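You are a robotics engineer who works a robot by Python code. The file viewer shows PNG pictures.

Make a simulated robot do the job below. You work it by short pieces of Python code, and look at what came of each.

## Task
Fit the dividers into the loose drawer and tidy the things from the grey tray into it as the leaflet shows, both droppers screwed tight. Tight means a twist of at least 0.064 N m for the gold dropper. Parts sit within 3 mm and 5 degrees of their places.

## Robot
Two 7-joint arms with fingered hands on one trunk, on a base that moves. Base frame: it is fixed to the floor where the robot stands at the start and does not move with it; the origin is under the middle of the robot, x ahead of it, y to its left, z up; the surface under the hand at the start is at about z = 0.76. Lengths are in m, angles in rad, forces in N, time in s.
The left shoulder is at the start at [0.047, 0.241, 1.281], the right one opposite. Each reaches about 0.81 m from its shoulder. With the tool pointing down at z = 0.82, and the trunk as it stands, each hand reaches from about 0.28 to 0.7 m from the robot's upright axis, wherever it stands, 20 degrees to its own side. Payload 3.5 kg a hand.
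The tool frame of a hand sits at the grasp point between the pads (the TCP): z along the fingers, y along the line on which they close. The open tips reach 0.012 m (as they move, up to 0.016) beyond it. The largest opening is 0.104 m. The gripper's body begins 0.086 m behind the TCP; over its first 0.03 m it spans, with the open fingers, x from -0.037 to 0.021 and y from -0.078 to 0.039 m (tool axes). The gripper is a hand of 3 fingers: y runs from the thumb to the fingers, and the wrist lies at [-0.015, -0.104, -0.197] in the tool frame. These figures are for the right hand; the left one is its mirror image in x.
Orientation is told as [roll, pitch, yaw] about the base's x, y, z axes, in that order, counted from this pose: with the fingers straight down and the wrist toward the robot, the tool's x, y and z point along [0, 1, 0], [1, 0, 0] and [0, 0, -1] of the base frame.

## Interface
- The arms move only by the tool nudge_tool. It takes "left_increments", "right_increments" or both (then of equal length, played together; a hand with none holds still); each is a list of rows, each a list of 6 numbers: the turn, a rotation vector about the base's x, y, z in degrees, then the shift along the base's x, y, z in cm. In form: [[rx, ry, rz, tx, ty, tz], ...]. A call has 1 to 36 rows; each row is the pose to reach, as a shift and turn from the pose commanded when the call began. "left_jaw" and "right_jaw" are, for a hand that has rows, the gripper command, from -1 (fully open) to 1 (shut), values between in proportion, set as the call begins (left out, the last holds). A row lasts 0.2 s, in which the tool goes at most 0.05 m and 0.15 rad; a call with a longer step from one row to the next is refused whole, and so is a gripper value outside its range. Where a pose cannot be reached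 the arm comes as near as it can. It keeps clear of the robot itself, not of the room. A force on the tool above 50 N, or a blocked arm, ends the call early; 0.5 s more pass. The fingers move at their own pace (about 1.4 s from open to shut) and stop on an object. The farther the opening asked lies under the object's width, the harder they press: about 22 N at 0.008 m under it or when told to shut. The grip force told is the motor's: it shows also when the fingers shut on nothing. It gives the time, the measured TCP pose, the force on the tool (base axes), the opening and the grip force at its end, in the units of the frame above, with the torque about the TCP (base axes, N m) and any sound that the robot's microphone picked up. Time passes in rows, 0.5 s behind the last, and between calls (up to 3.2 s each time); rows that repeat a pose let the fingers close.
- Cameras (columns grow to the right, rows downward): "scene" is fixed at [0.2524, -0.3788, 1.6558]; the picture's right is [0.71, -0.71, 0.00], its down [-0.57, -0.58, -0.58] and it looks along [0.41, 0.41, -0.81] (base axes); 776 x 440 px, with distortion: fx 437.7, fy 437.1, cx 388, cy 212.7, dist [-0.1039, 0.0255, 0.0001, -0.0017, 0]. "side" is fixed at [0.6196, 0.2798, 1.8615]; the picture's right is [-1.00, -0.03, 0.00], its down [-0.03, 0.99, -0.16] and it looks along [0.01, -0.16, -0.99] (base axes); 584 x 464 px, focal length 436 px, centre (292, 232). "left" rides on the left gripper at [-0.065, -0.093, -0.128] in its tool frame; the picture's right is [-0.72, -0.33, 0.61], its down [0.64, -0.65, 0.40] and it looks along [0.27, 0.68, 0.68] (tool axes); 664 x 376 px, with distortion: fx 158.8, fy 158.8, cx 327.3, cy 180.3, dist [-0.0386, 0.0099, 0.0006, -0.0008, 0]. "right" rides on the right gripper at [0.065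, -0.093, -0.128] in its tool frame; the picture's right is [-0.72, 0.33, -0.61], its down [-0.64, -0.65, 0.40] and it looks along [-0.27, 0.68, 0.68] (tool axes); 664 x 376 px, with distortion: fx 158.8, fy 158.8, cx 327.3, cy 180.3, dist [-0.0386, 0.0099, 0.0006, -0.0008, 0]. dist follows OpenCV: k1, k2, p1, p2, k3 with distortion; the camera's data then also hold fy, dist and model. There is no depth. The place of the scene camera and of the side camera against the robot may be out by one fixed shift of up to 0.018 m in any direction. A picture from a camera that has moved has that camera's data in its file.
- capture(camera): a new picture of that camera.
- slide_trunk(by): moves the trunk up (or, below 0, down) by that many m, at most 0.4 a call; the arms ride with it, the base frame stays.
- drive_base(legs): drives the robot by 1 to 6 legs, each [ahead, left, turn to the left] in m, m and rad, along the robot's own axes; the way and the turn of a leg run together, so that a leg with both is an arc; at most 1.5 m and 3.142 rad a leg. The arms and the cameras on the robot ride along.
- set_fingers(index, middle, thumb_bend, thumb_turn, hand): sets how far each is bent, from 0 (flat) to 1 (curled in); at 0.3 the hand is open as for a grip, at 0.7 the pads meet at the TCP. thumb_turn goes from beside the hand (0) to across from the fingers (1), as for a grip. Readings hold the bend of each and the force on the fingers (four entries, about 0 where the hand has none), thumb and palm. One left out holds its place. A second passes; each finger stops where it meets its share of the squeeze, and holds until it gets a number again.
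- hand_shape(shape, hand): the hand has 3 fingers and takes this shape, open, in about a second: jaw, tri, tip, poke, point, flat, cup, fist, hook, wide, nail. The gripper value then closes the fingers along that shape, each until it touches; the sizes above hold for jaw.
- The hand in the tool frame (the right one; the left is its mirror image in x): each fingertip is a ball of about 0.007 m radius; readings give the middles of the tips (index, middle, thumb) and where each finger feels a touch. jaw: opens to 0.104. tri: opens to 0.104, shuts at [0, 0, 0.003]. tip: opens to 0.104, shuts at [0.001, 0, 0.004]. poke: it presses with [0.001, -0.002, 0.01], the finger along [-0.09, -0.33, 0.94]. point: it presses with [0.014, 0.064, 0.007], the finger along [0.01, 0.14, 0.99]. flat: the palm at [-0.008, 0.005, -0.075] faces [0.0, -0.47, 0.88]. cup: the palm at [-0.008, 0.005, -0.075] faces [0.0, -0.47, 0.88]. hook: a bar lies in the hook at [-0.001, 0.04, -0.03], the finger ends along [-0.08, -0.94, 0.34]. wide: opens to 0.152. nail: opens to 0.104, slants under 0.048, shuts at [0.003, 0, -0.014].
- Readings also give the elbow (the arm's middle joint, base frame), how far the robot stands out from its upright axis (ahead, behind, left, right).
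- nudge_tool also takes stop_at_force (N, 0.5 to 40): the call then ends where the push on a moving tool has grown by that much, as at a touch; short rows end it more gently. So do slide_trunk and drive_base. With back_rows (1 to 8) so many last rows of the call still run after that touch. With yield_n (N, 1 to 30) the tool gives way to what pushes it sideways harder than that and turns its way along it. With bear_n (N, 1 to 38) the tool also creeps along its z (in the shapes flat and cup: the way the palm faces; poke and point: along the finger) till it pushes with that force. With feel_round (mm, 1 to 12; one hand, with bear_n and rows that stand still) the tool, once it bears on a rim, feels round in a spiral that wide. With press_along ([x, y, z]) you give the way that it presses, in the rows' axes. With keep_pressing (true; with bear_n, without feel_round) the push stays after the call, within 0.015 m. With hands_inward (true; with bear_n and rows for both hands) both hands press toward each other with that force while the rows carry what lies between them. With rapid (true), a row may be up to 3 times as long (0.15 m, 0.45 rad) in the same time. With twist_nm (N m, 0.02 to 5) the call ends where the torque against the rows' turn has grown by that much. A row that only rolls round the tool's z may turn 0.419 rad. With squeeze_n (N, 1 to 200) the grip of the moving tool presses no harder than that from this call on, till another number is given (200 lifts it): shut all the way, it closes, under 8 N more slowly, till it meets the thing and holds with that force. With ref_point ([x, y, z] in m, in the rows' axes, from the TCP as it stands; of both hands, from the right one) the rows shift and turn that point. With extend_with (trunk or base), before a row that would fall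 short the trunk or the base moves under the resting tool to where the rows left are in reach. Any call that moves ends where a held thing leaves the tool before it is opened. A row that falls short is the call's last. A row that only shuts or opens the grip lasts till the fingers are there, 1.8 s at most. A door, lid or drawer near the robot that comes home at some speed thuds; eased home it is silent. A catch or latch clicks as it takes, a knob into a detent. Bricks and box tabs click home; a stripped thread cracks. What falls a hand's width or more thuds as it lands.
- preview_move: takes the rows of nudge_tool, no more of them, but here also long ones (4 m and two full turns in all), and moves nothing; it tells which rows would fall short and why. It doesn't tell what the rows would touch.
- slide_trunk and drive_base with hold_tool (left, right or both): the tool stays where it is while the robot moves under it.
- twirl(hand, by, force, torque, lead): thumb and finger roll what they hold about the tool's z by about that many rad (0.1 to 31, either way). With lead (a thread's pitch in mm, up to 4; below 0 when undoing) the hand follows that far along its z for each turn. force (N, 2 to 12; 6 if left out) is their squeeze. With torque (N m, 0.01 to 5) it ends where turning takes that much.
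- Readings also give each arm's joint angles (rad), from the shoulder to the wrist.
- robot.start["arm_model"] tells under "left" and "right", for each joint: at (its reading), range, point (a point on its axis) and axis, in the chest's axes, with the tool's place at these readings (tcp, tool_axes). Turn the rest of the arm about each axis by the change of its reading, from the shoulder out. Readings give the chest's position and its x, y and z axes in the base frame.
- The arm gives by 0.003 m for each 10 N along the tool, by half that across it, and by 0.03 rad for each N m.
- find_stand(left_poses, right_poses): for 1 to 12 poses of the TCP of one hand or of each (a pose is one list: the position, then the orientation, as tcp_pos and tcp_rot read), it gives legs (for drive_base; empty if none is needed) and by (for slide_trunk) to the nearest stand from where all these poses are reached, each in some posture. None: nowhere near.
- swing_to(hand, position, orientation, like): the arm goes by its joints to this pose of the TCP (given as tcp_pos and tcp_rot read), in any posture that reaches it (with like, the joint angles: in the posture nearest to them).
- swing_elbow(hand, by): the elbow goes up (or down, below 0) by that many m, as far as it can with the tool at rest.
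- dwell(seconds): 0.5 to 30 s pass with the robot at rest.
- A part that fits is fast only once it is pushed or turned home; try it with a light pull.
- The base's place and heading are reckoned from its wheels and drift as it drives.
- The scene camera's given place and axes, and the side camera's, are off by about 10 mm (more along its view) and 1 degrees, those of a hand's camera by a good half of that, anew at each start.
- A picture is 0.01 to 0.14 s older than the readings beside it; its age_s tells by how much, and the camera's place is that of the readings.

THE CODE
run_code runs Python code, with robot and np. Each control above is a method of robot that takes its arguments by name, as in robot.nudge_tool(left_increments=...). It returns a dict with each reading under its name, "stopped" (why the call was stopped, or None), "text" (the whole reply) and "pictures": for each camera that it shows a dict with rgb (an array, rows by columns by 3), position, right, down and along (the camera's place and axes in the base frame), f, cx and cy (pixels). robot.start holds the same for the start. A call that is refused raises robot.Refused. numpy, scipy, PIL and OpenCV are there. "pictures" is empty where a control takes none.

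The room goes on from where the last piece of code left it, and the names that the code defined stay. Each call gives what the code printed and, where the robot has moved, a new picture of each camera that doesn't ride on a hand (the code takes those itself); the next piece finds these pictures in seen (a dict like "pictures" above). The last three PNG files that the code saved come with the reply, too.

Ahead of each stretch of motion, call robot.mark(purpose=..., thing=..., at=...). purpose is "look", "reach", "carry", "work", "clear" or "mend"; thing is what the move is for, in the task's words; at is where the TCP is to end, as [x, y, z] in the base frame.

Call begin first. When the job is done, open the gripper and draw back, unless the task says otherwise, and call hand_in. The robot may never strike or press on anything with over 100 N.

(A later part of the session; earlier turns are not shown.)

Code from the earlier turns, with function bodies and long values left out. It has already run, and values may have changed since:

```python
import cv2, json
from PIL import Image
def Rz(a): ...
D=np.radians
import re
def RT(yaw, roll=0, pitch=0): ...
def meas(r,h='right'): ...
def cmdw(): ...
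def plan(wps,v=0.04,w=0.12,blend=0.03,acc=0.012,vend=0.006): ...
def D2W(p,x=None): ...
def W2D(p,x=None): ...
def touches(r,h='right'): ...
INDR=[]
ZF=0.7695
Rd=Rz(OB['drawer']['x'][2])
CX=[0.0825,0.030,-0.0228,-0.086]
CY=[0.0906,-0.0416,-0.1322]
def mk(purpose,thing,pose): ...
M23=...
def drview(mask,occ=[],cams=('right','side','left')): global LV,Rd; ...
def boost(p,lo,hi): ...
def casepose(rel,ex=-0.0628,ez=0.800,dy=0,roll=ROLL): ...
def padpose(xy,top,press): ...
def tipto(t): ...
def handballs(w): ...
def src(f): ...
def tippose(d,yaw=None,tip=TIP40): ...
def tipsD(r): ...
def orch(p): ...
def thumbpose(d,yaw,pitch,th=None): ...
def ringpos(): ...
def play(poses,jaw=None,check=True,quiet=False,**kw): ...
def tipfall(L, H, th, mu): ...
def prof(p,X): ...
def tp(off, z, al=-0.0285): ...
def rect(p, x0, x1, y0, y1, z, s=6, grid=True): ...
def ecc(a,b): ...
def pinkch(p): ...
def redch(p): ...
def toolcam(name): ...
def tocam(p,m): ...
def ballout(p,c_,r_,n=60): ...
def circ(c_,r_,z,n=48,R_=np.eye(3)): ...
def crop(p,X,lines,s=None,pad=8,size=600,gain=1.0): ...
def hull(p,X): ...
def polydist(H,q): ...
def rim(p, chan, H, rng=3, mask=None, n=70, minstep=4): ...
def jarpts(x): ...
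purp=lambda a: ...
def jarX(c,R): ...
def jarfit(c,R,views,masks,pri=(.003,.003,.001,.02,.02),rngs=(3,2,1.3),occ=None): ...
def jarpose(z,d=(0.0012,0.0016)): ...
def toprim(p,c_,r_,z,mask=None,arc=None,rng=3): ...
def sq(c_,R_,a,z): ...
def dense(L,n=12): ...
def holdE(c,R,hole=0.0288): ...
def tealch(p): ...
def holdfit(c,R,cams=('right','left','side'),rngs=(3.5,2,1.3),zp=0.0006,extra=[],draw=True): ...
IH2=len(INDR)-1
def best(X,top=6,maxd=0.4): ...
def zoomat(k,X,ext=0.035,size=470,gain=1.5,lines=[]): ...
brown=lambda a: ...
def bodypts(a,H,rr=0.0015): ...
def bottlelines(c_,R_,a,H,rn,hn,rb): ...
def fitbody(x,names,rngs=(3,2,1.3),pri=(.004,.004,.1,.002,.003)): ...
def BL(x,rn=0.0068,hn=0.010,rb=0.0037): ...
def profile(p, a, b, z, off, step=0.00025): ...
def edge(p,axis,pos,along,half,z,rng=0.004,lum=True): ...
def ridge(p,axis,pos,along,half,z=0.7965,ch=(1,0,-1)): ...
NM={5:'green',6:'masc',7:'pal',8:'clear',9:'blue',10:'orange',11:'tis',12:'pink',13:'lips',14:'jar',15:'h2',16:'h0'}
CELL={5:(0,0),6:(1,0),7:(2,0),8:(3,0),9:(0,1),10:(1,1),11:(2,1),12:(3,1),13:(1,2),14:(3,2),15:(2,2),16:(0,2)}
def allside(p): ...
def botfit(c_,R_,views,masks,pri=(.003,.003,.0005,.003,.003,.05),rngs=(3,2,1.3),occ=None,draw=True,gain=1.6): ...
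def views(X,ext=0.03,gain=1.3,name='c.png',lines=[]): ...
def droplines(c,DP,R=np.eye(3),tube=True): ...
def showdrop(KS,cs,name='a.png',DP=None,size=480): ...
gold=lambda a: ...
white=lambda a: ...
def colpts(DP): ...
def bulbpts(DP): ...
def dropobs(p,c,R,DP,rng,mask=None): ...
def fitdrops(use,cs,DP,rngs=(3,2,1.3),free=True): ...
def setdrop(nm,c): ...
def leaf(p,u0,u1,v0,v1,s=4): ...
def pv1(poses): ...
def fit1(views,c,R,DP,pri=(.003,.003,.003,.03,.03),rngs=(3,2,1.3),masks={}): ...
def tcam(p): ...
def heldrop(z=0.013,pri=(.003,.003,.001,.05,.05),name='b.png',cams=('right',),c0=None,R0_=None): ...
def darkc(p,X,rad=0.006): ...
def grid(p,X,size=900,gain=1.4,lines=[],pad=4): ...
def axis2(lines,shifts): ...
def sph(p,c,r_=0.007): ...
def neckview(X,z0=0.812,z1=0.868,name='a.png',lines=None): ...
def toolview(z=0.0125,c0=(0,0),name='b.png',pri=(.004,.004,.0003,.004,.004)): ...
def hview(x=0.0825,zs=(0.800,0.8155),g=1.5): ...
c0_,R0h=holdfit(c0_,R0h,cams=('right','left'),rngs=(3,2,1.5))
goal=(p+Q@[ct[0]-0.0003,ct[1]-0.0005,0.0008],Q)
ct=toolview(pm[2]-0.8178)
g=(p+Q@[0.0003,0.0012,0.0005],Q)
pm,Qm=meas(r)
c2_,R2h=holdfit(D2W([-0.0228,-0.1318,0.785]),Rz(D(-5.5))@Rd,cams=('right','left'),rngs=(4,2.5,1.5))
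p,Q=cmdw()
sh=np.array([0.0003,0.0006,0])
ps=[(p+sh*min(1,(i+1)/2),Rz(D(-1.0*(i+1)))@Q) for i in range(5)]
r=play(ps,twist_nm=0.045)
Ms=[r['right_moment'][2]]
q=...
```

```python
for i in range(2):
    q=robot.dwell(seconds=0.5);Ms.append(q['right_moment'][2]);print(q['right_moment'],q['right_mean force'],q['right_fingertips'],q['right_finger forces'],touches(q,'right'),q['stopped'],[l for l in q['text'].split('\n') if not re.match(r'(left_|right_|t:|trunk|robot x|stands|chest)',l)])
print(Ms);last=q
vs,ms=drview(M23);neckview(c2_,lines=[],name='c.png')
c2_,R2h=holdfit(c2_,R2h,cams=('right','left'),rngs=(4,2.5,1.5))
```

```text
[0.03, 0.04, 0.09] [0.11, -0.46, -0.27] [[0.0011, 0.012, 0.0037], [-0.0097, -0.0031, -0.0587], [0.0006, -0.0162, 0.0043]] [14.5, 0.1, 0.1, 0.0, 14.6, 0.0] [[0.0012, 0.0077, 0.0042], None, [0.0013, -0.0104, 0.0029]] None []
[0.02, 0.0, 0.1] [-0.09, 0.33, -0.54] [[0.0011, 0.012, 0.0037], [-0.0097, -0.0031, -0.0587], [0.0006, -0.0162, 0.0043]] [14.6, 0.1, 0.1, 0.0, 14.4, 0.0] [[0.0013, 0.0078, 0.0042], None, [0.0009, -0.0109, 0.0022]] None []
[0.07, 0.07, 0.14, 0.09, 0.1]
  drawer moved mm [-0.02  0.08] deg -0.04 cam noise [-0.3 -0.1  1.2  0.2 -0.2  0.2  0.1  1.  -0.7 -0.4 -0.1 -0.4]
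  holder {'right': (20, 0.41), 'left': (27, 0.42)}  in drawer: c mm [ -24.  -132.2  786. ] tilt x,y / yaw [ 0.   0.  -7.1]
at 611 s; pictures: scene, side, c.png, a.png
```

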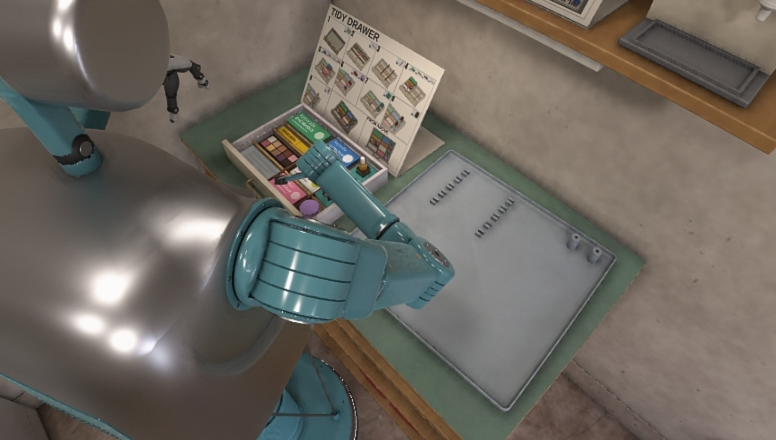

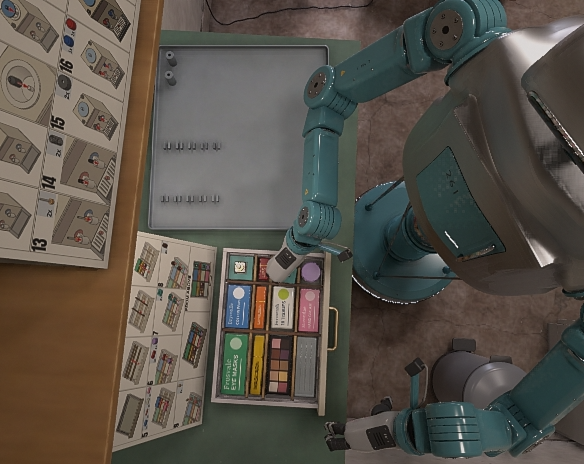

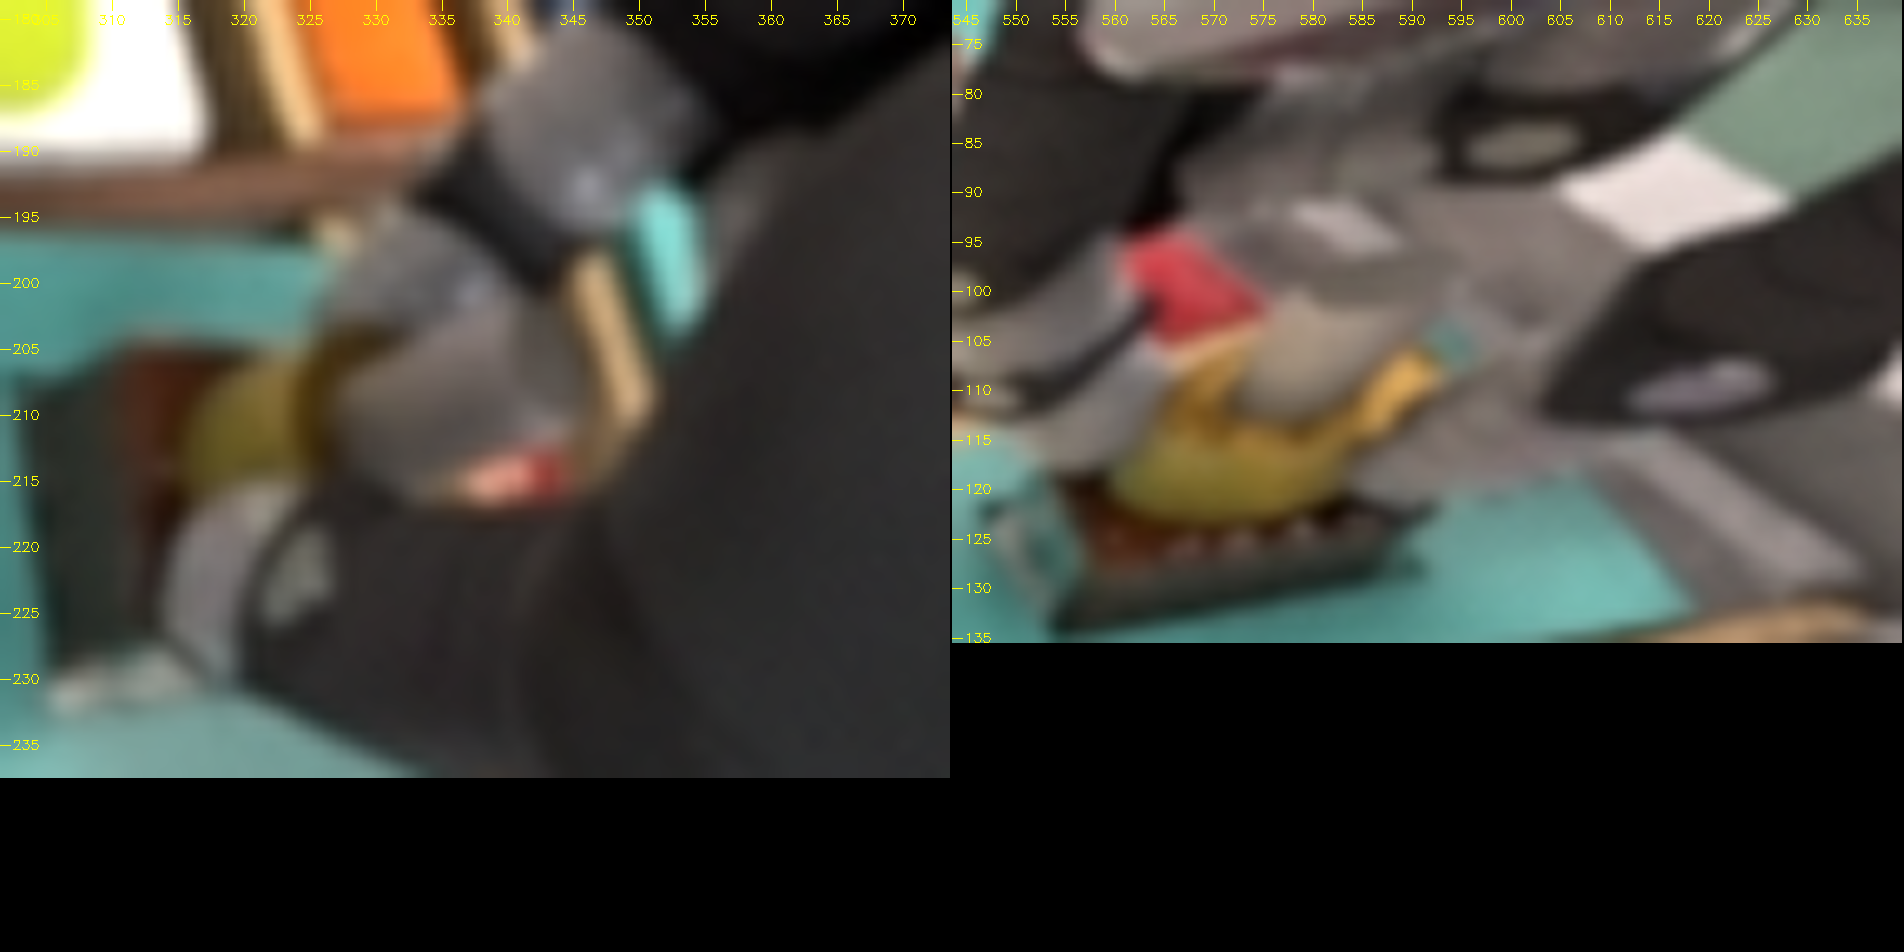

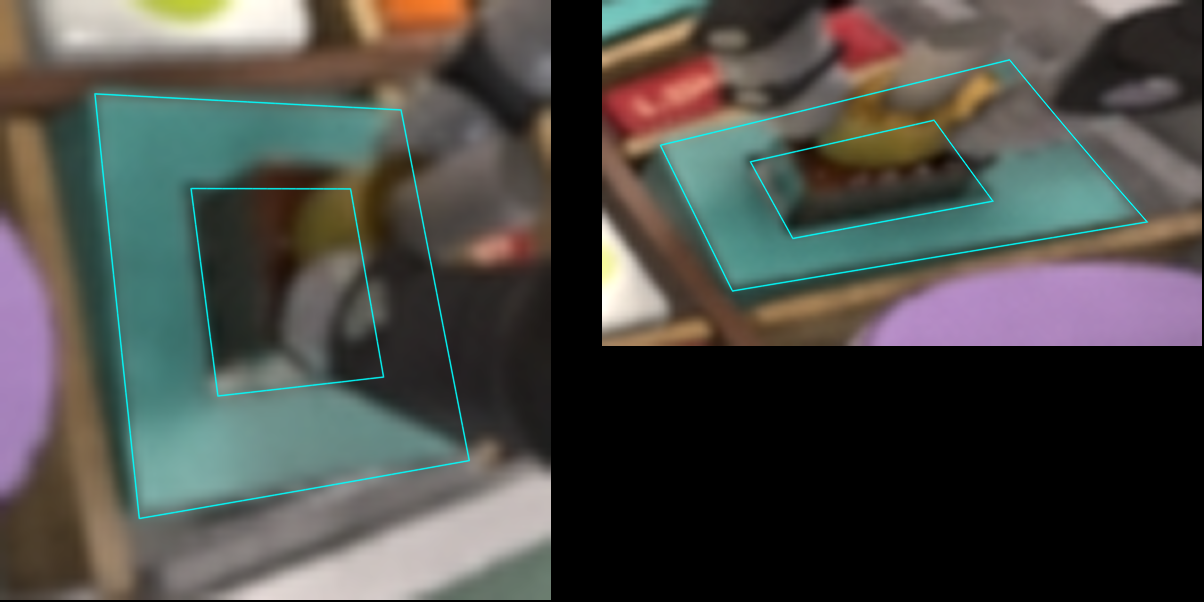

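```python
p,Q=cmdw();sh=np.array([0.0008,0,0])
ps=[(p+sh*min(1,(i+1)/5),Rz(D(a))@Q) for i,a in enumerate([2,5,9,13,17,20.5,23])]
r=play(ps,jaw=0.0,squeeze_n=6)
vs,ms=drview(M23)
c2_,R2h=holdfit(c2_,Rz(D(2))@R2h,cams=('right','left'),rngs=(4,2.5,1.5));hview(x=-0.0228)
```

```text
t 612.9 stop None | W [0.6401 0.2185 0.8287] rot [-0.29 -0.06 65.83] F [0.4, -0.9, -0.2]  M [-0.01, 0.02, 0.04] w 0.0147 g 5.7
   tips [[-0.0001, 0.0133, 0.0038], [-0.0097, -0.0031, -0.0587], [0.0015, -0.016, 0.0027]] ff [5.5, 0.1, 0.0, 0.0, 5.4, 0.1] touch [[0.0007, 0.0077, 0.0039], None, [0.0002, -0.011, 0.0013]]
   elbow [0.5751, -0.1599, 1.0129] q [0.738, 0.48, -1.07, 1.789, 0.525, -1.086, 0.415]
   rows 7 err mm [0.8 1.6 0.1] deg [-0.28 -0.06 -0.41]
  drawer moved mm [-0.05 -0.02] deg 0.0 cam noise [-0.5 -0.6  0.4  1.1 -0.3 -0.1  0.1  0.9 -0.8 -0.4 -0.1 -0.3]
  holder {'right': (19, 0.33), 'left': (29, 0.26)}  in drawer: c mm [ -23.5 -132.7  785.8] tilt x,y / yaw [ 0.    0.   -5.98]
at 613 s; pictures: scene, side, a.png, b.png
```

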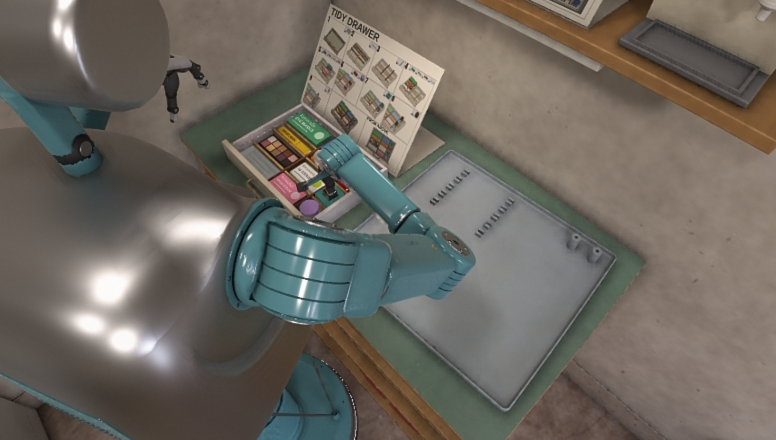

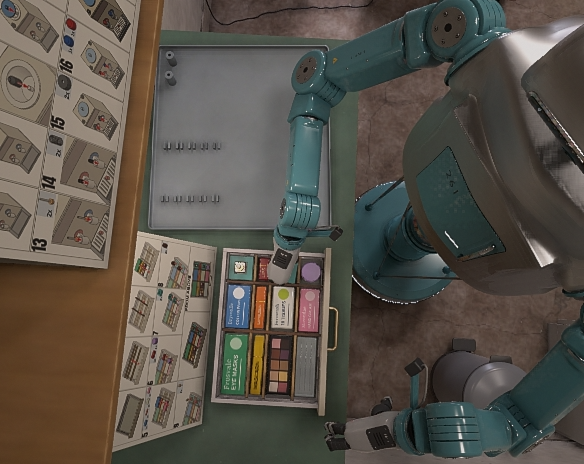

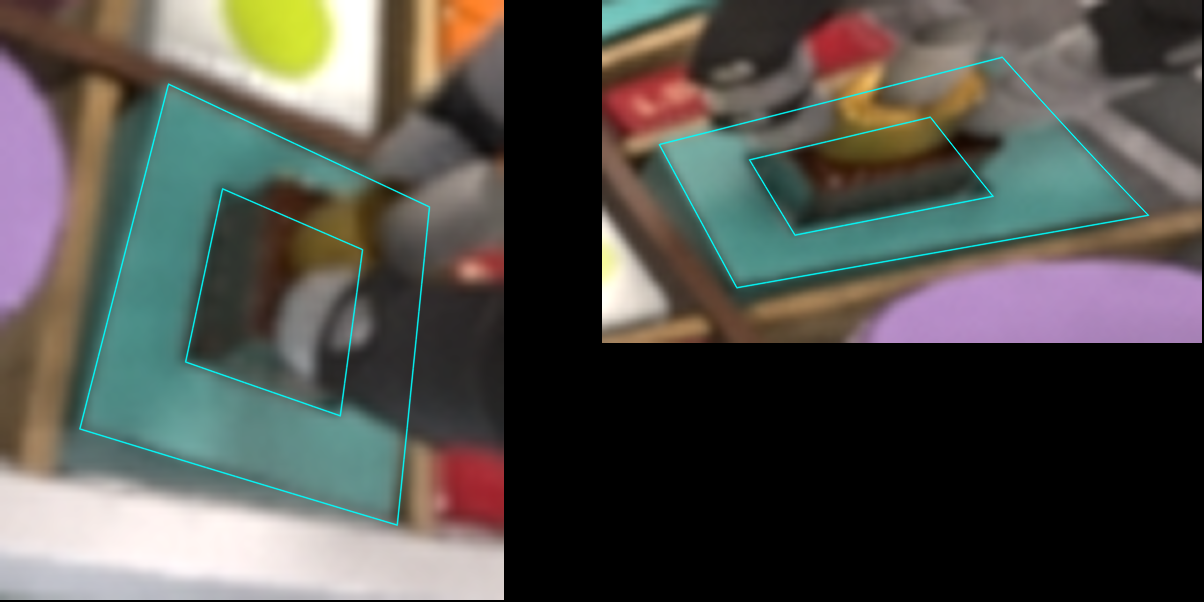

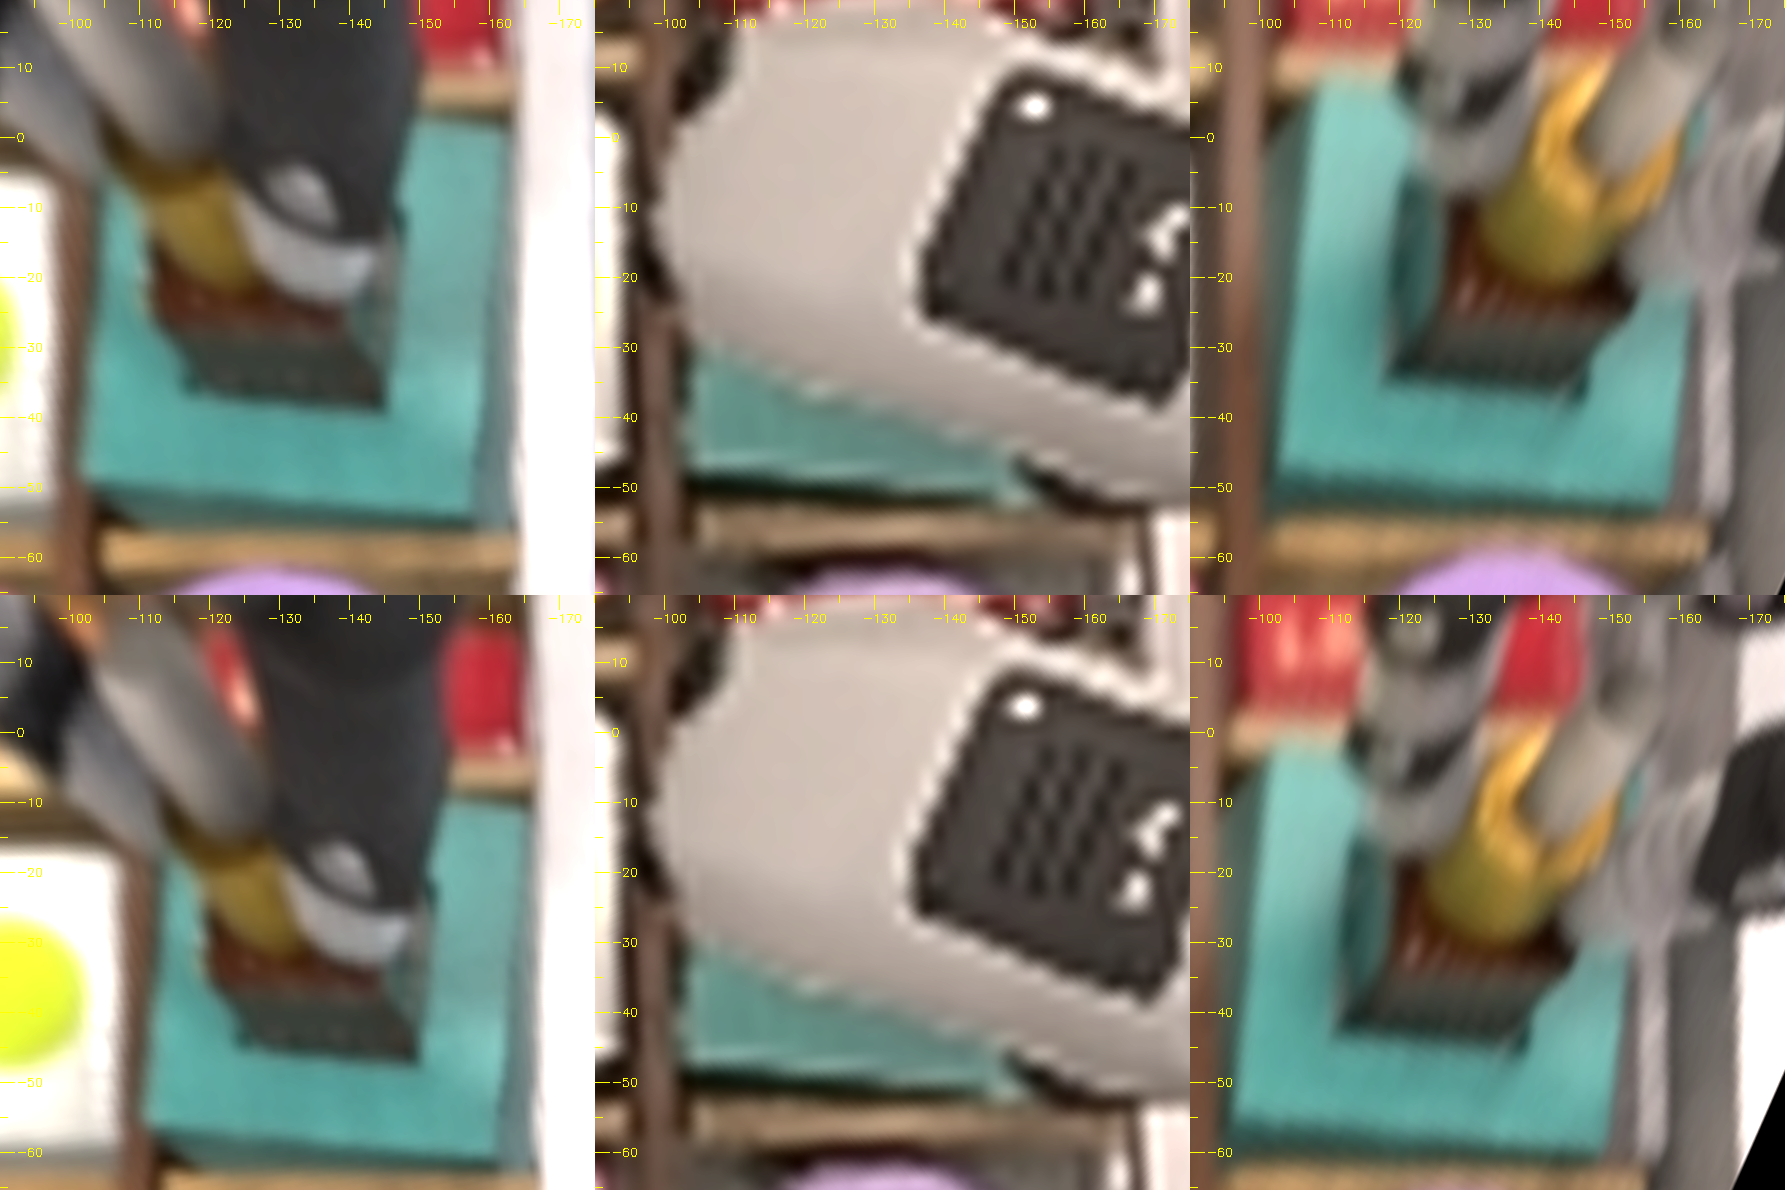

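```python
p,Q=cmdw();sh=np.array([0.0004,0.0003,0])
ps=[(p+sh*min(1,(i+1)/2),Rz(D(a))@Q) for i,a in enumerate([2,4.3,5.7,5.7,3.5,1.2])]
r=play(ps)
vs,ms=drview(M23)
c2_,R2h=holdfit(c2_,Rz(D(4.5))@R2h,cams=('right','left'),rngs=(4,2.5,1.5));hview(x=-0.0228)
```

```text
t 614.7 stop None | W [0.6402 0.2186 0.829 ] rot [-0.17 -0.23 67.03] F [0.3, 0.6, 1.2]  M [-0.01, -0.04, -0.04] w 0.0147 g 6.0
   tips [[-0.0001, 0.0133, 0.0038], [-0.0097, -0.0031, -0.0587], [0.001, -0.0162, 0.0032]] ff [5.5, 0.0, 0.1, 0.0, 5.3, 0.0] touch [[0.0008, 0.0075, 0.0043], None, [0.0, -0.0111, 0.002]]
   elbow [0.5741, -0.1625, 1.0158] q [0.742, 0.485, -1.07, 1.785, 0.548, -1.072, 0.389]
   rows 6 err mm [0.5 1.4 0.4] deg [-0.08 -0.03 -0.41]
  drawer moved mm [0.05 0.  ] deg -0.01 cam noise [-0.4 -0.2  1.3  0.1 -0.6 -0.1  0.1  0.9 -0.9 -0.4 -0.1 -0.4]
  holder {'right': (20, 0.9), 'left': (25, 0.8)}  in drawer: c mm [ -22.1 -132.8  785.8] tilt x,y / yaw [0.   0.   1.76]
at 615 s; pictures: scene, side, a.png, b.png
```

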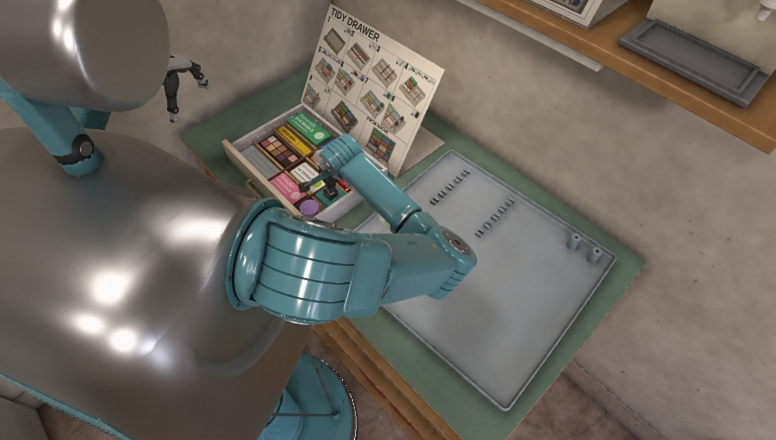

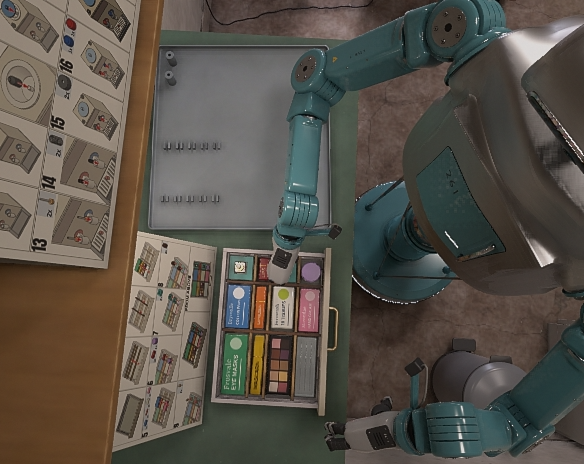

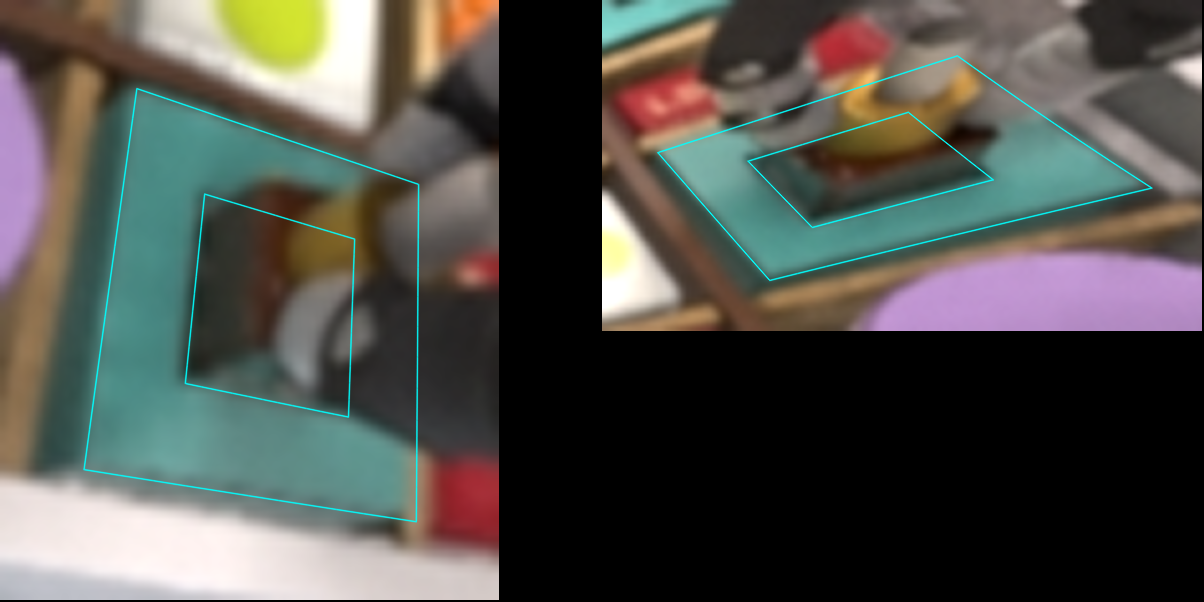

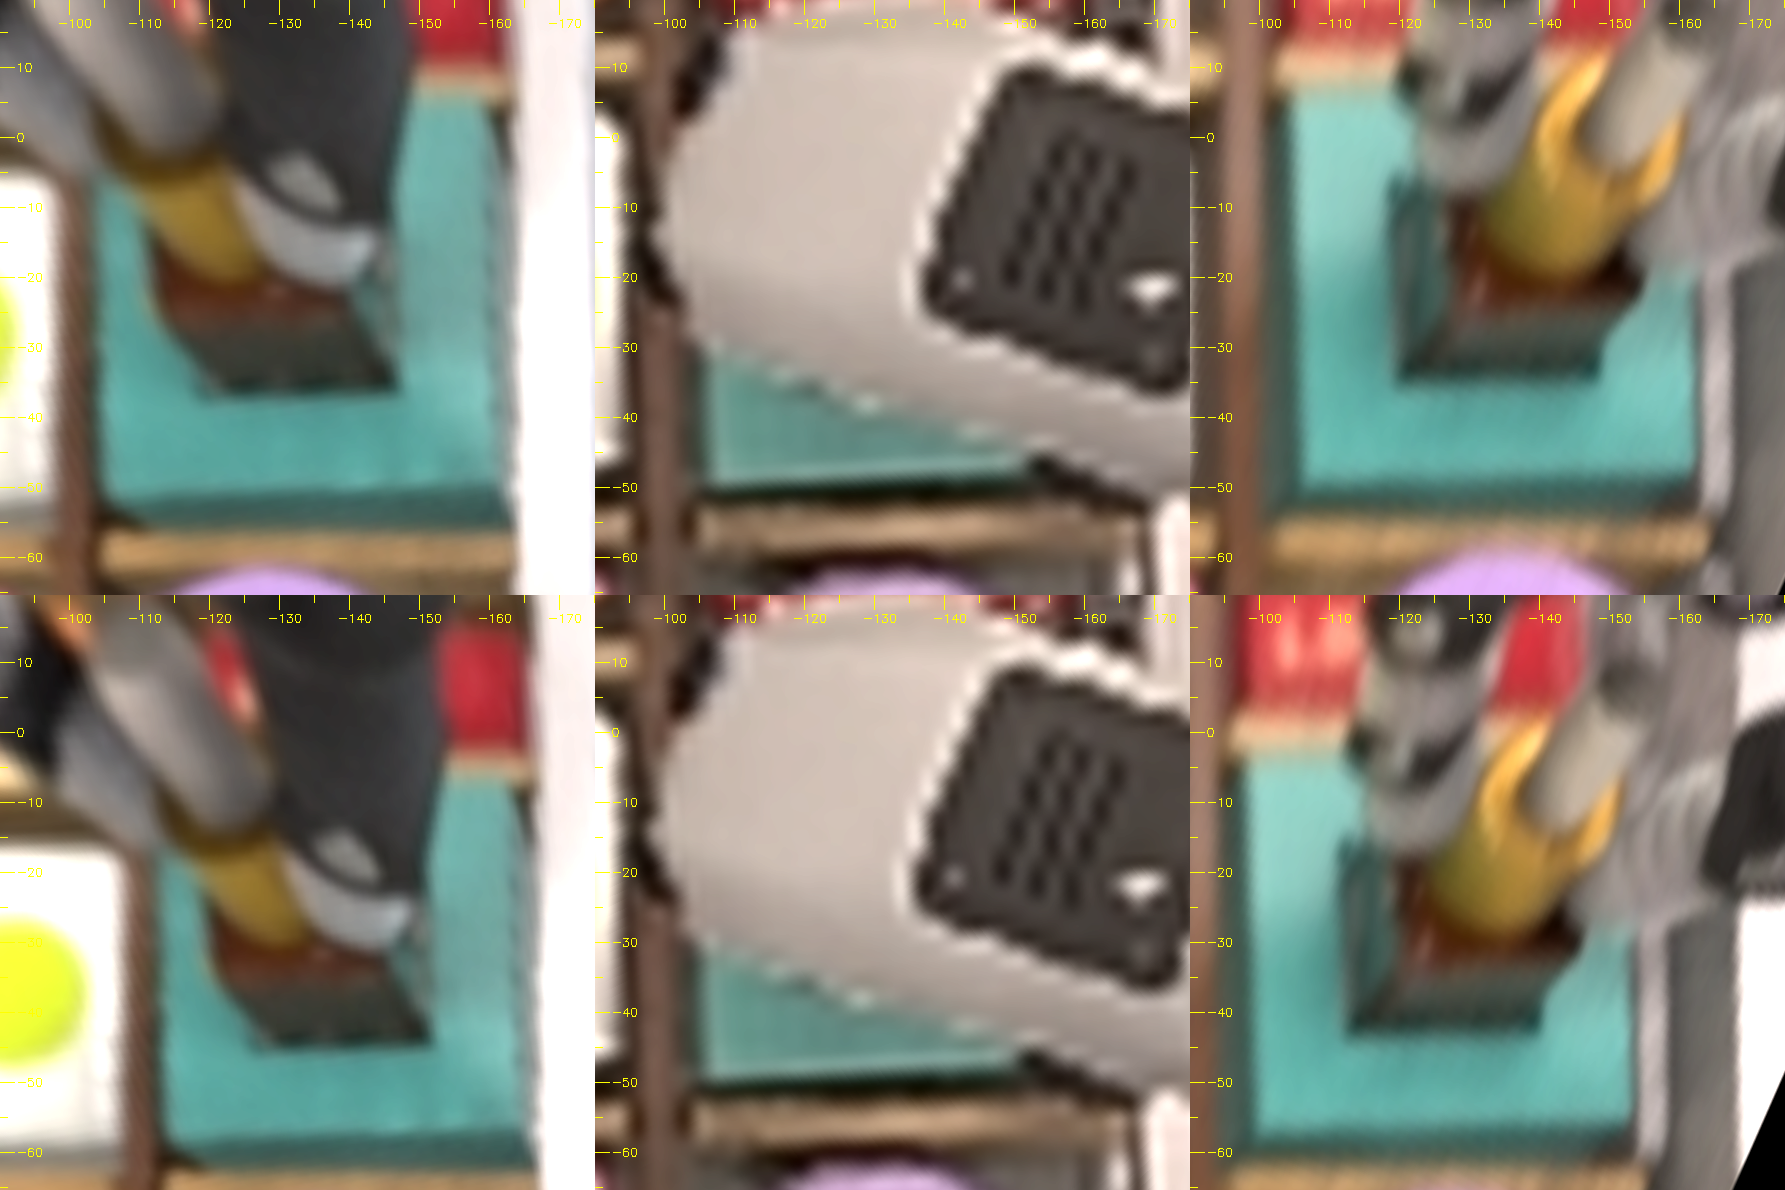

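```python
p,Q=cmdw();sh=np.array([-0.0002,0.0006,0])
ps=[(p+sh*min(1,(i+1)/2),Rz(D(a))@Q) for i,a in enumerate([-2,-3.8,-4.8])]
r=play(ps)
vs,ms=drview(M23)
c2_,R2h=holdfit(c2_,R2h,cams=('right','left'),rngs=(4,2.5,1.5));hview(x=-0.0228)
```

```text
t 615.6 stop None | W [0.6403 0.2188 0.8287] rot [-0.06 -0.29 62.67] F [-0.5, -0.3, -0.6]  M [-0.01, 0.0, -0.02] w 0.0147 g 6.1
   tips [[-0.0001, 0.0133, 0.0038], [-0.0097, -0.0031, -0.0587], [0.001, -0.0162, 0.0032]] ff [5.4, 0.0, 0.1, 0.1, 5.3, 0.0] touch [[0.001, 0.0074, 0.0039], None, [-0.0001, -0.0101, 0.0026]]
   elbow [0.5688, -0.1605, 1.0128] q [0.719, 0.468, -1.056, 1.799, 0.473, -1.112, 0.475]
   rows 3 err mm [0.8 1.  0.1] deg [0.03 0.05 0.04]
  drawer moved mm [-0.02 -0.05] deg 0.01 cam noise [-0.1 -0.4  1.1  0.8  0.4 -0.3  0.4  0.8 -0.7 -0.4  0.1 -0.6]
  holder {'right': (21, 0.17), 'left': (26, 0.23)}  in drawer: c mm [ -21.9 -132.5  785.4] tilt x,y / yaw [0.   0.   1.66]
at 616 s; pictures: scene, side, a.png, b.png
```

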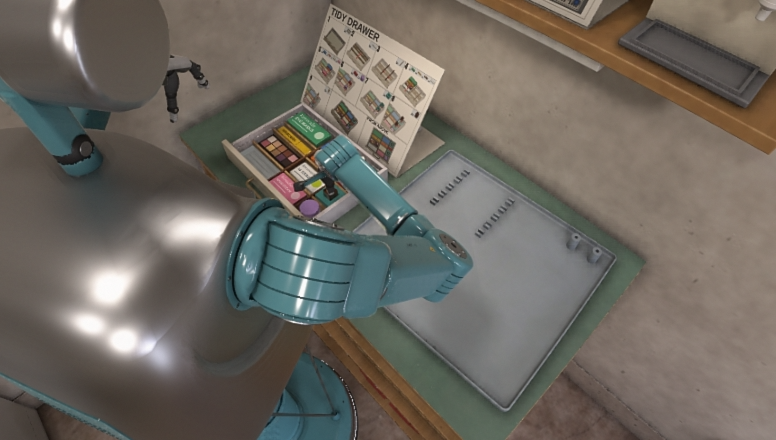

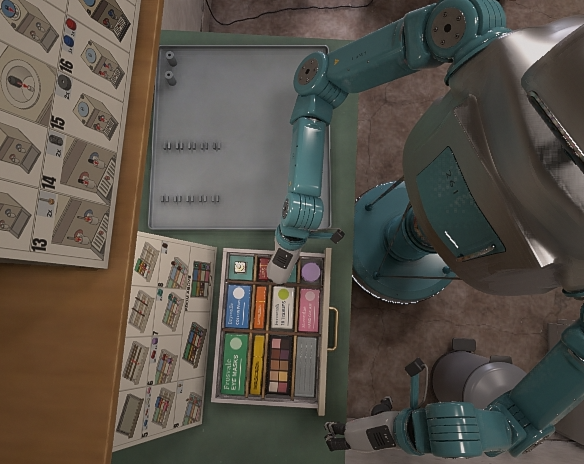

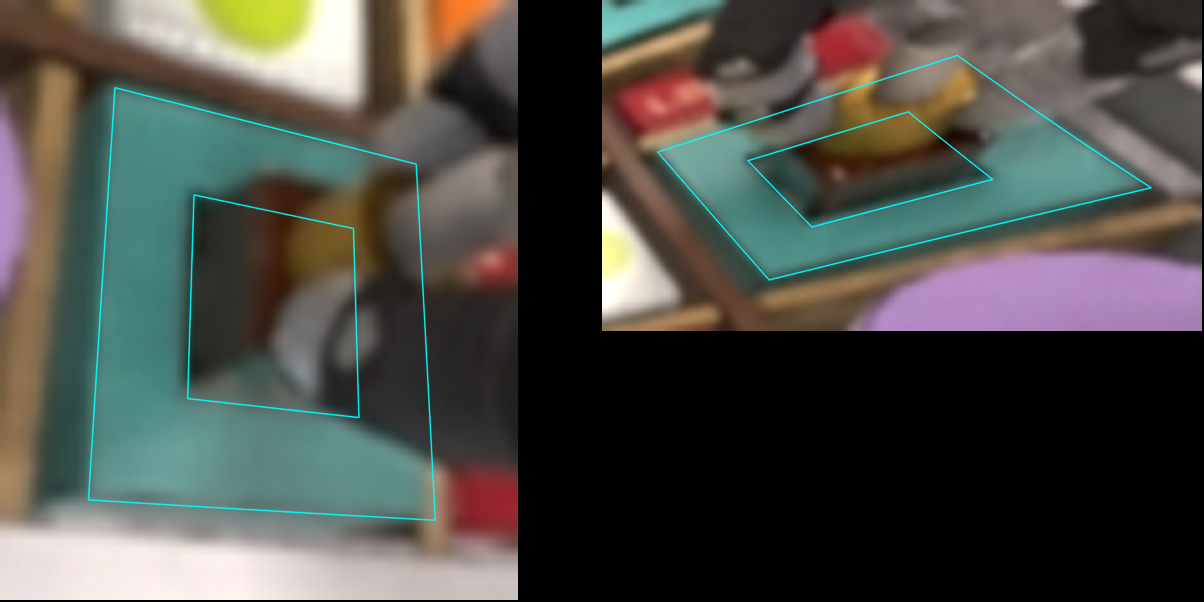

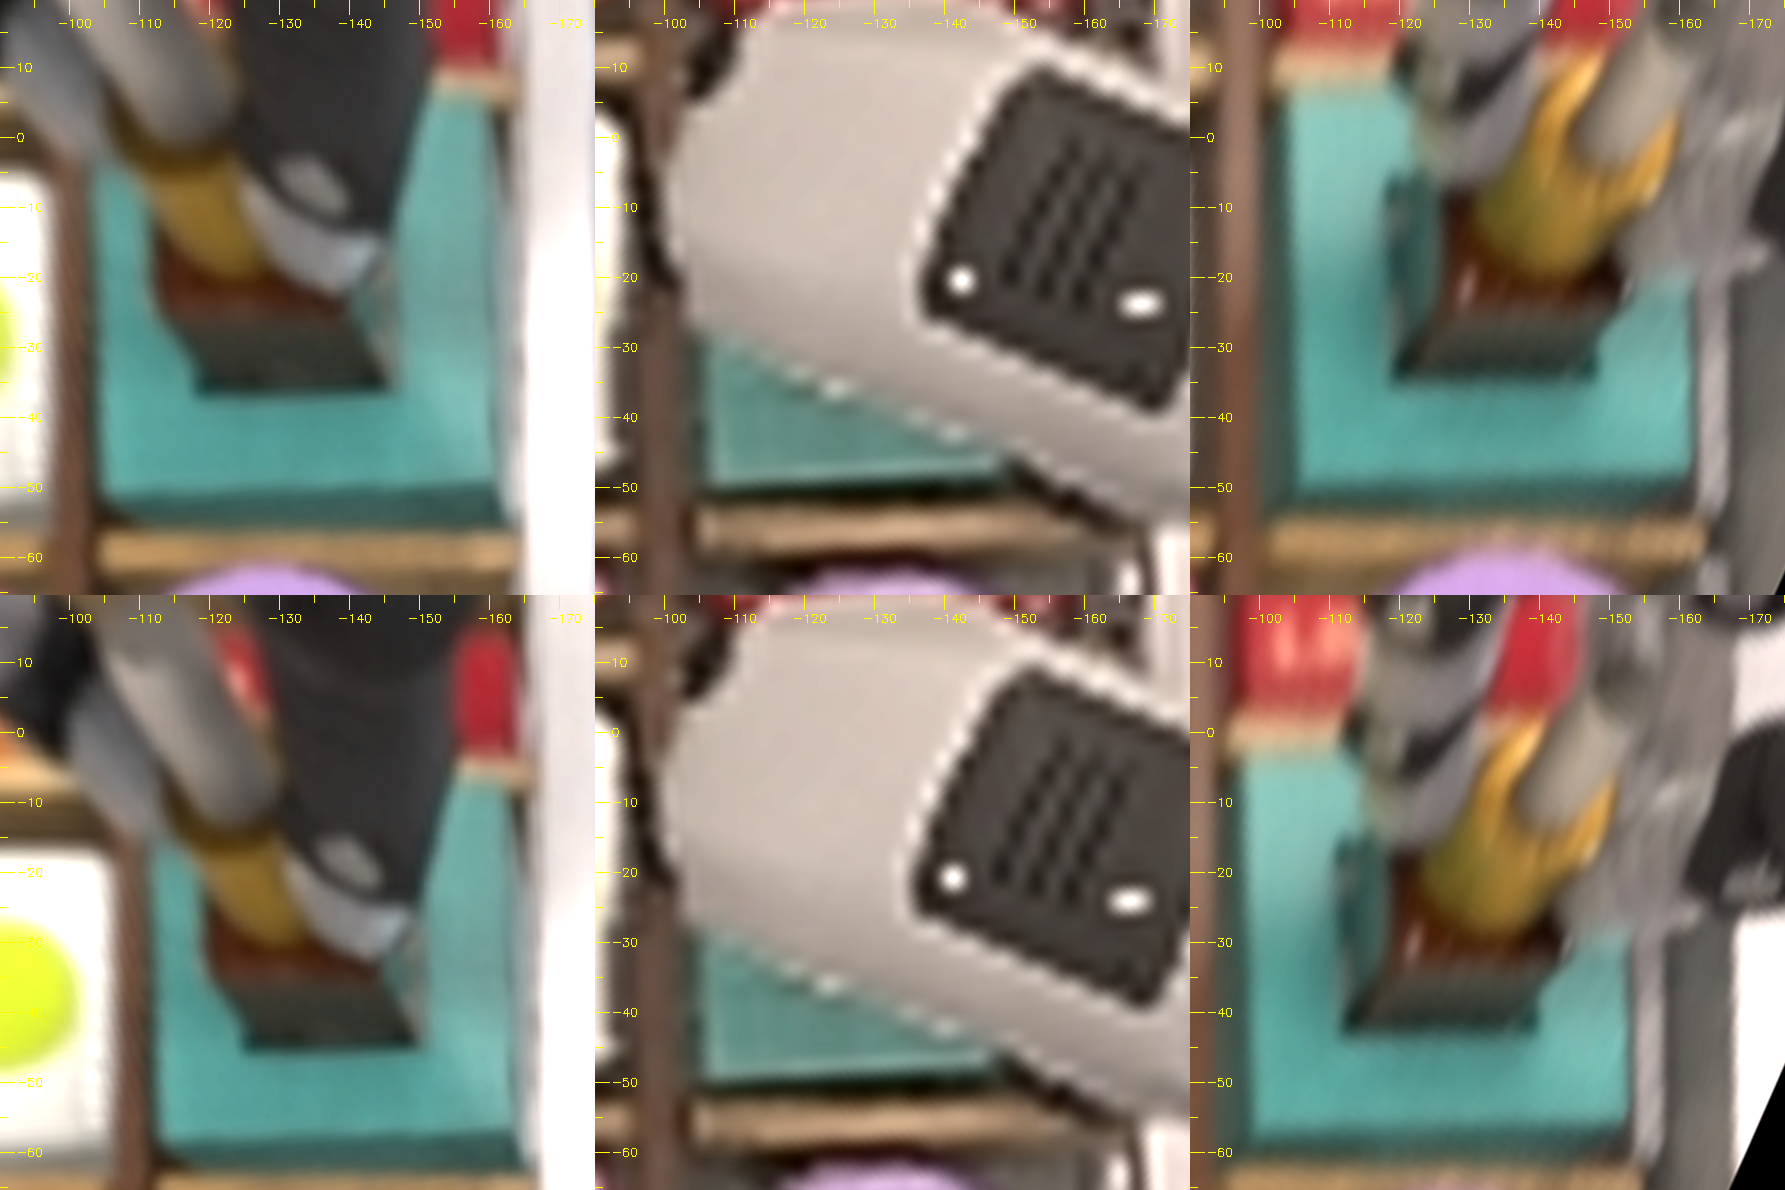

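```python
p,Q=cmdw();goal=(p+[0,0,0.05],Q);mk('clear','gold dropper',goal)
r=play([(p,Q)]*2+plan([goal],v=0.025,acc=0.008,vend=0.014),jaw=0.036)
vs,ms=drview(M23);VFIN=vs
c2_,R2h=holdfit(c2_,R2h,cams=('right','left'),rngs=(3,2,1.5),draw=False);c0_,R0h=holdfit(c0_,R0h,cams=('right','left','side'),rngs=(3,2,1.5),draw=False)
INDR[IH2]=(W2D(c2_),Rd.T@R2h,INDR[IH2][2])
def cellbox(im,x0,x1,y0,y1,s,ids,col=(0,255,255)):
    for i in ids:
        ci,cj=CELL[i];sz=np.array(INDR[i][2]);a=np.array([CX[ci],CY[cj]])
        P=np.array([[a[0]+sx*sz[0]/2,a[1]+sy*sz[1]/2] for sx,sy in((1,1),(1,-1),(-1,-1),(-1,1))])
        cv2.polylines(im,[(np.c_[(y1-P[:,1]),(x1-P[:,0])]*1000*s*16).astype(np.int32)],True,col,1,cv2.LINE_AA,4)
    return im
print({i:(nm,round(ZF+INDR[i][2][2],4)) for i,nm in NM.items()})
Image.fromarray(np.asarray(vs['right']['rgb'],np.uint8)).resize((1660,940),Image.BICUBIC).save('a.png')
Image.fromarray(np.asarray(vs['left']['rgb'],np.uint8)).resize((1660,940),Image.BICUBIC).save('b.png')
```

```text
t 618.2 stop None | W [0.6397 0.2193 0.8801] rot [ 0.   -0.34 62.5 ] F [-0.2, 0.0, 0.3]  M [0.04, -0.01, 0.01] w 0.0354 g 0.0
   tips [[-0.0007, 0.026, 0.0044], [-0.009, -0.0045, -0.048], [-0.0003, -0.0258, 0.0029]] ff [0.0, 0.1, 0.0, 0.1, 0.0, 0.0] touch [None, None, None]
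   elbow [0.5867, -0.1588, 1.0266] q [0.798, 0.485, -1.033, 1.909, 0.545, -1.243, 0.51]
   rows 6 err mm [0.2 1.5 1.5] deg [ 0.1   0.08 -0.13]
  drawer moved mm [ 0.02 -0.05] deg 0.04 cam noise [ 0.   0.3  0.5  0.1  0.8 -0.4  0.5  0.7 -0.4 -0.2  0.1 -0.8]
  holder {'right': (29, 0.16), 'left': (38, 0.29)}  in drawer: c mm [ -21.8 -132.1  785.3] tilt x,y / yaw [0.   0.   1.46] 
  holder {'right': (2, 0.63), 'left': (11, 0.21), 'side': (16, 0.16)}  in drawer: c mm [  82.7 -131.9  785. ] tilt x,y / yaw [0.   0.   0.21] 
{5: ('green', np.float64(0.803)), 6: ('masc', np.float64(0.7897)), 7: ('pal', np.float64(0.7855)), 8: ('clear', np.float64(0.7875)), 9: ('blue', np.float64(0.8016)), 10: ('orange', np.float64(0.7892)), 11: ('tis', np.float64(0.7915)), 12: ('pink', np.float64(0.7972)), 13: ('lips', np.float64(0.7903)), 14: ('jar', np.float64(0.8075)), 15: ('h2', np.float64(0.7998)), 16: ('h0', np.float64(0.7998))}
at 618 s; pictures: scene, side, a.png, b.png
```

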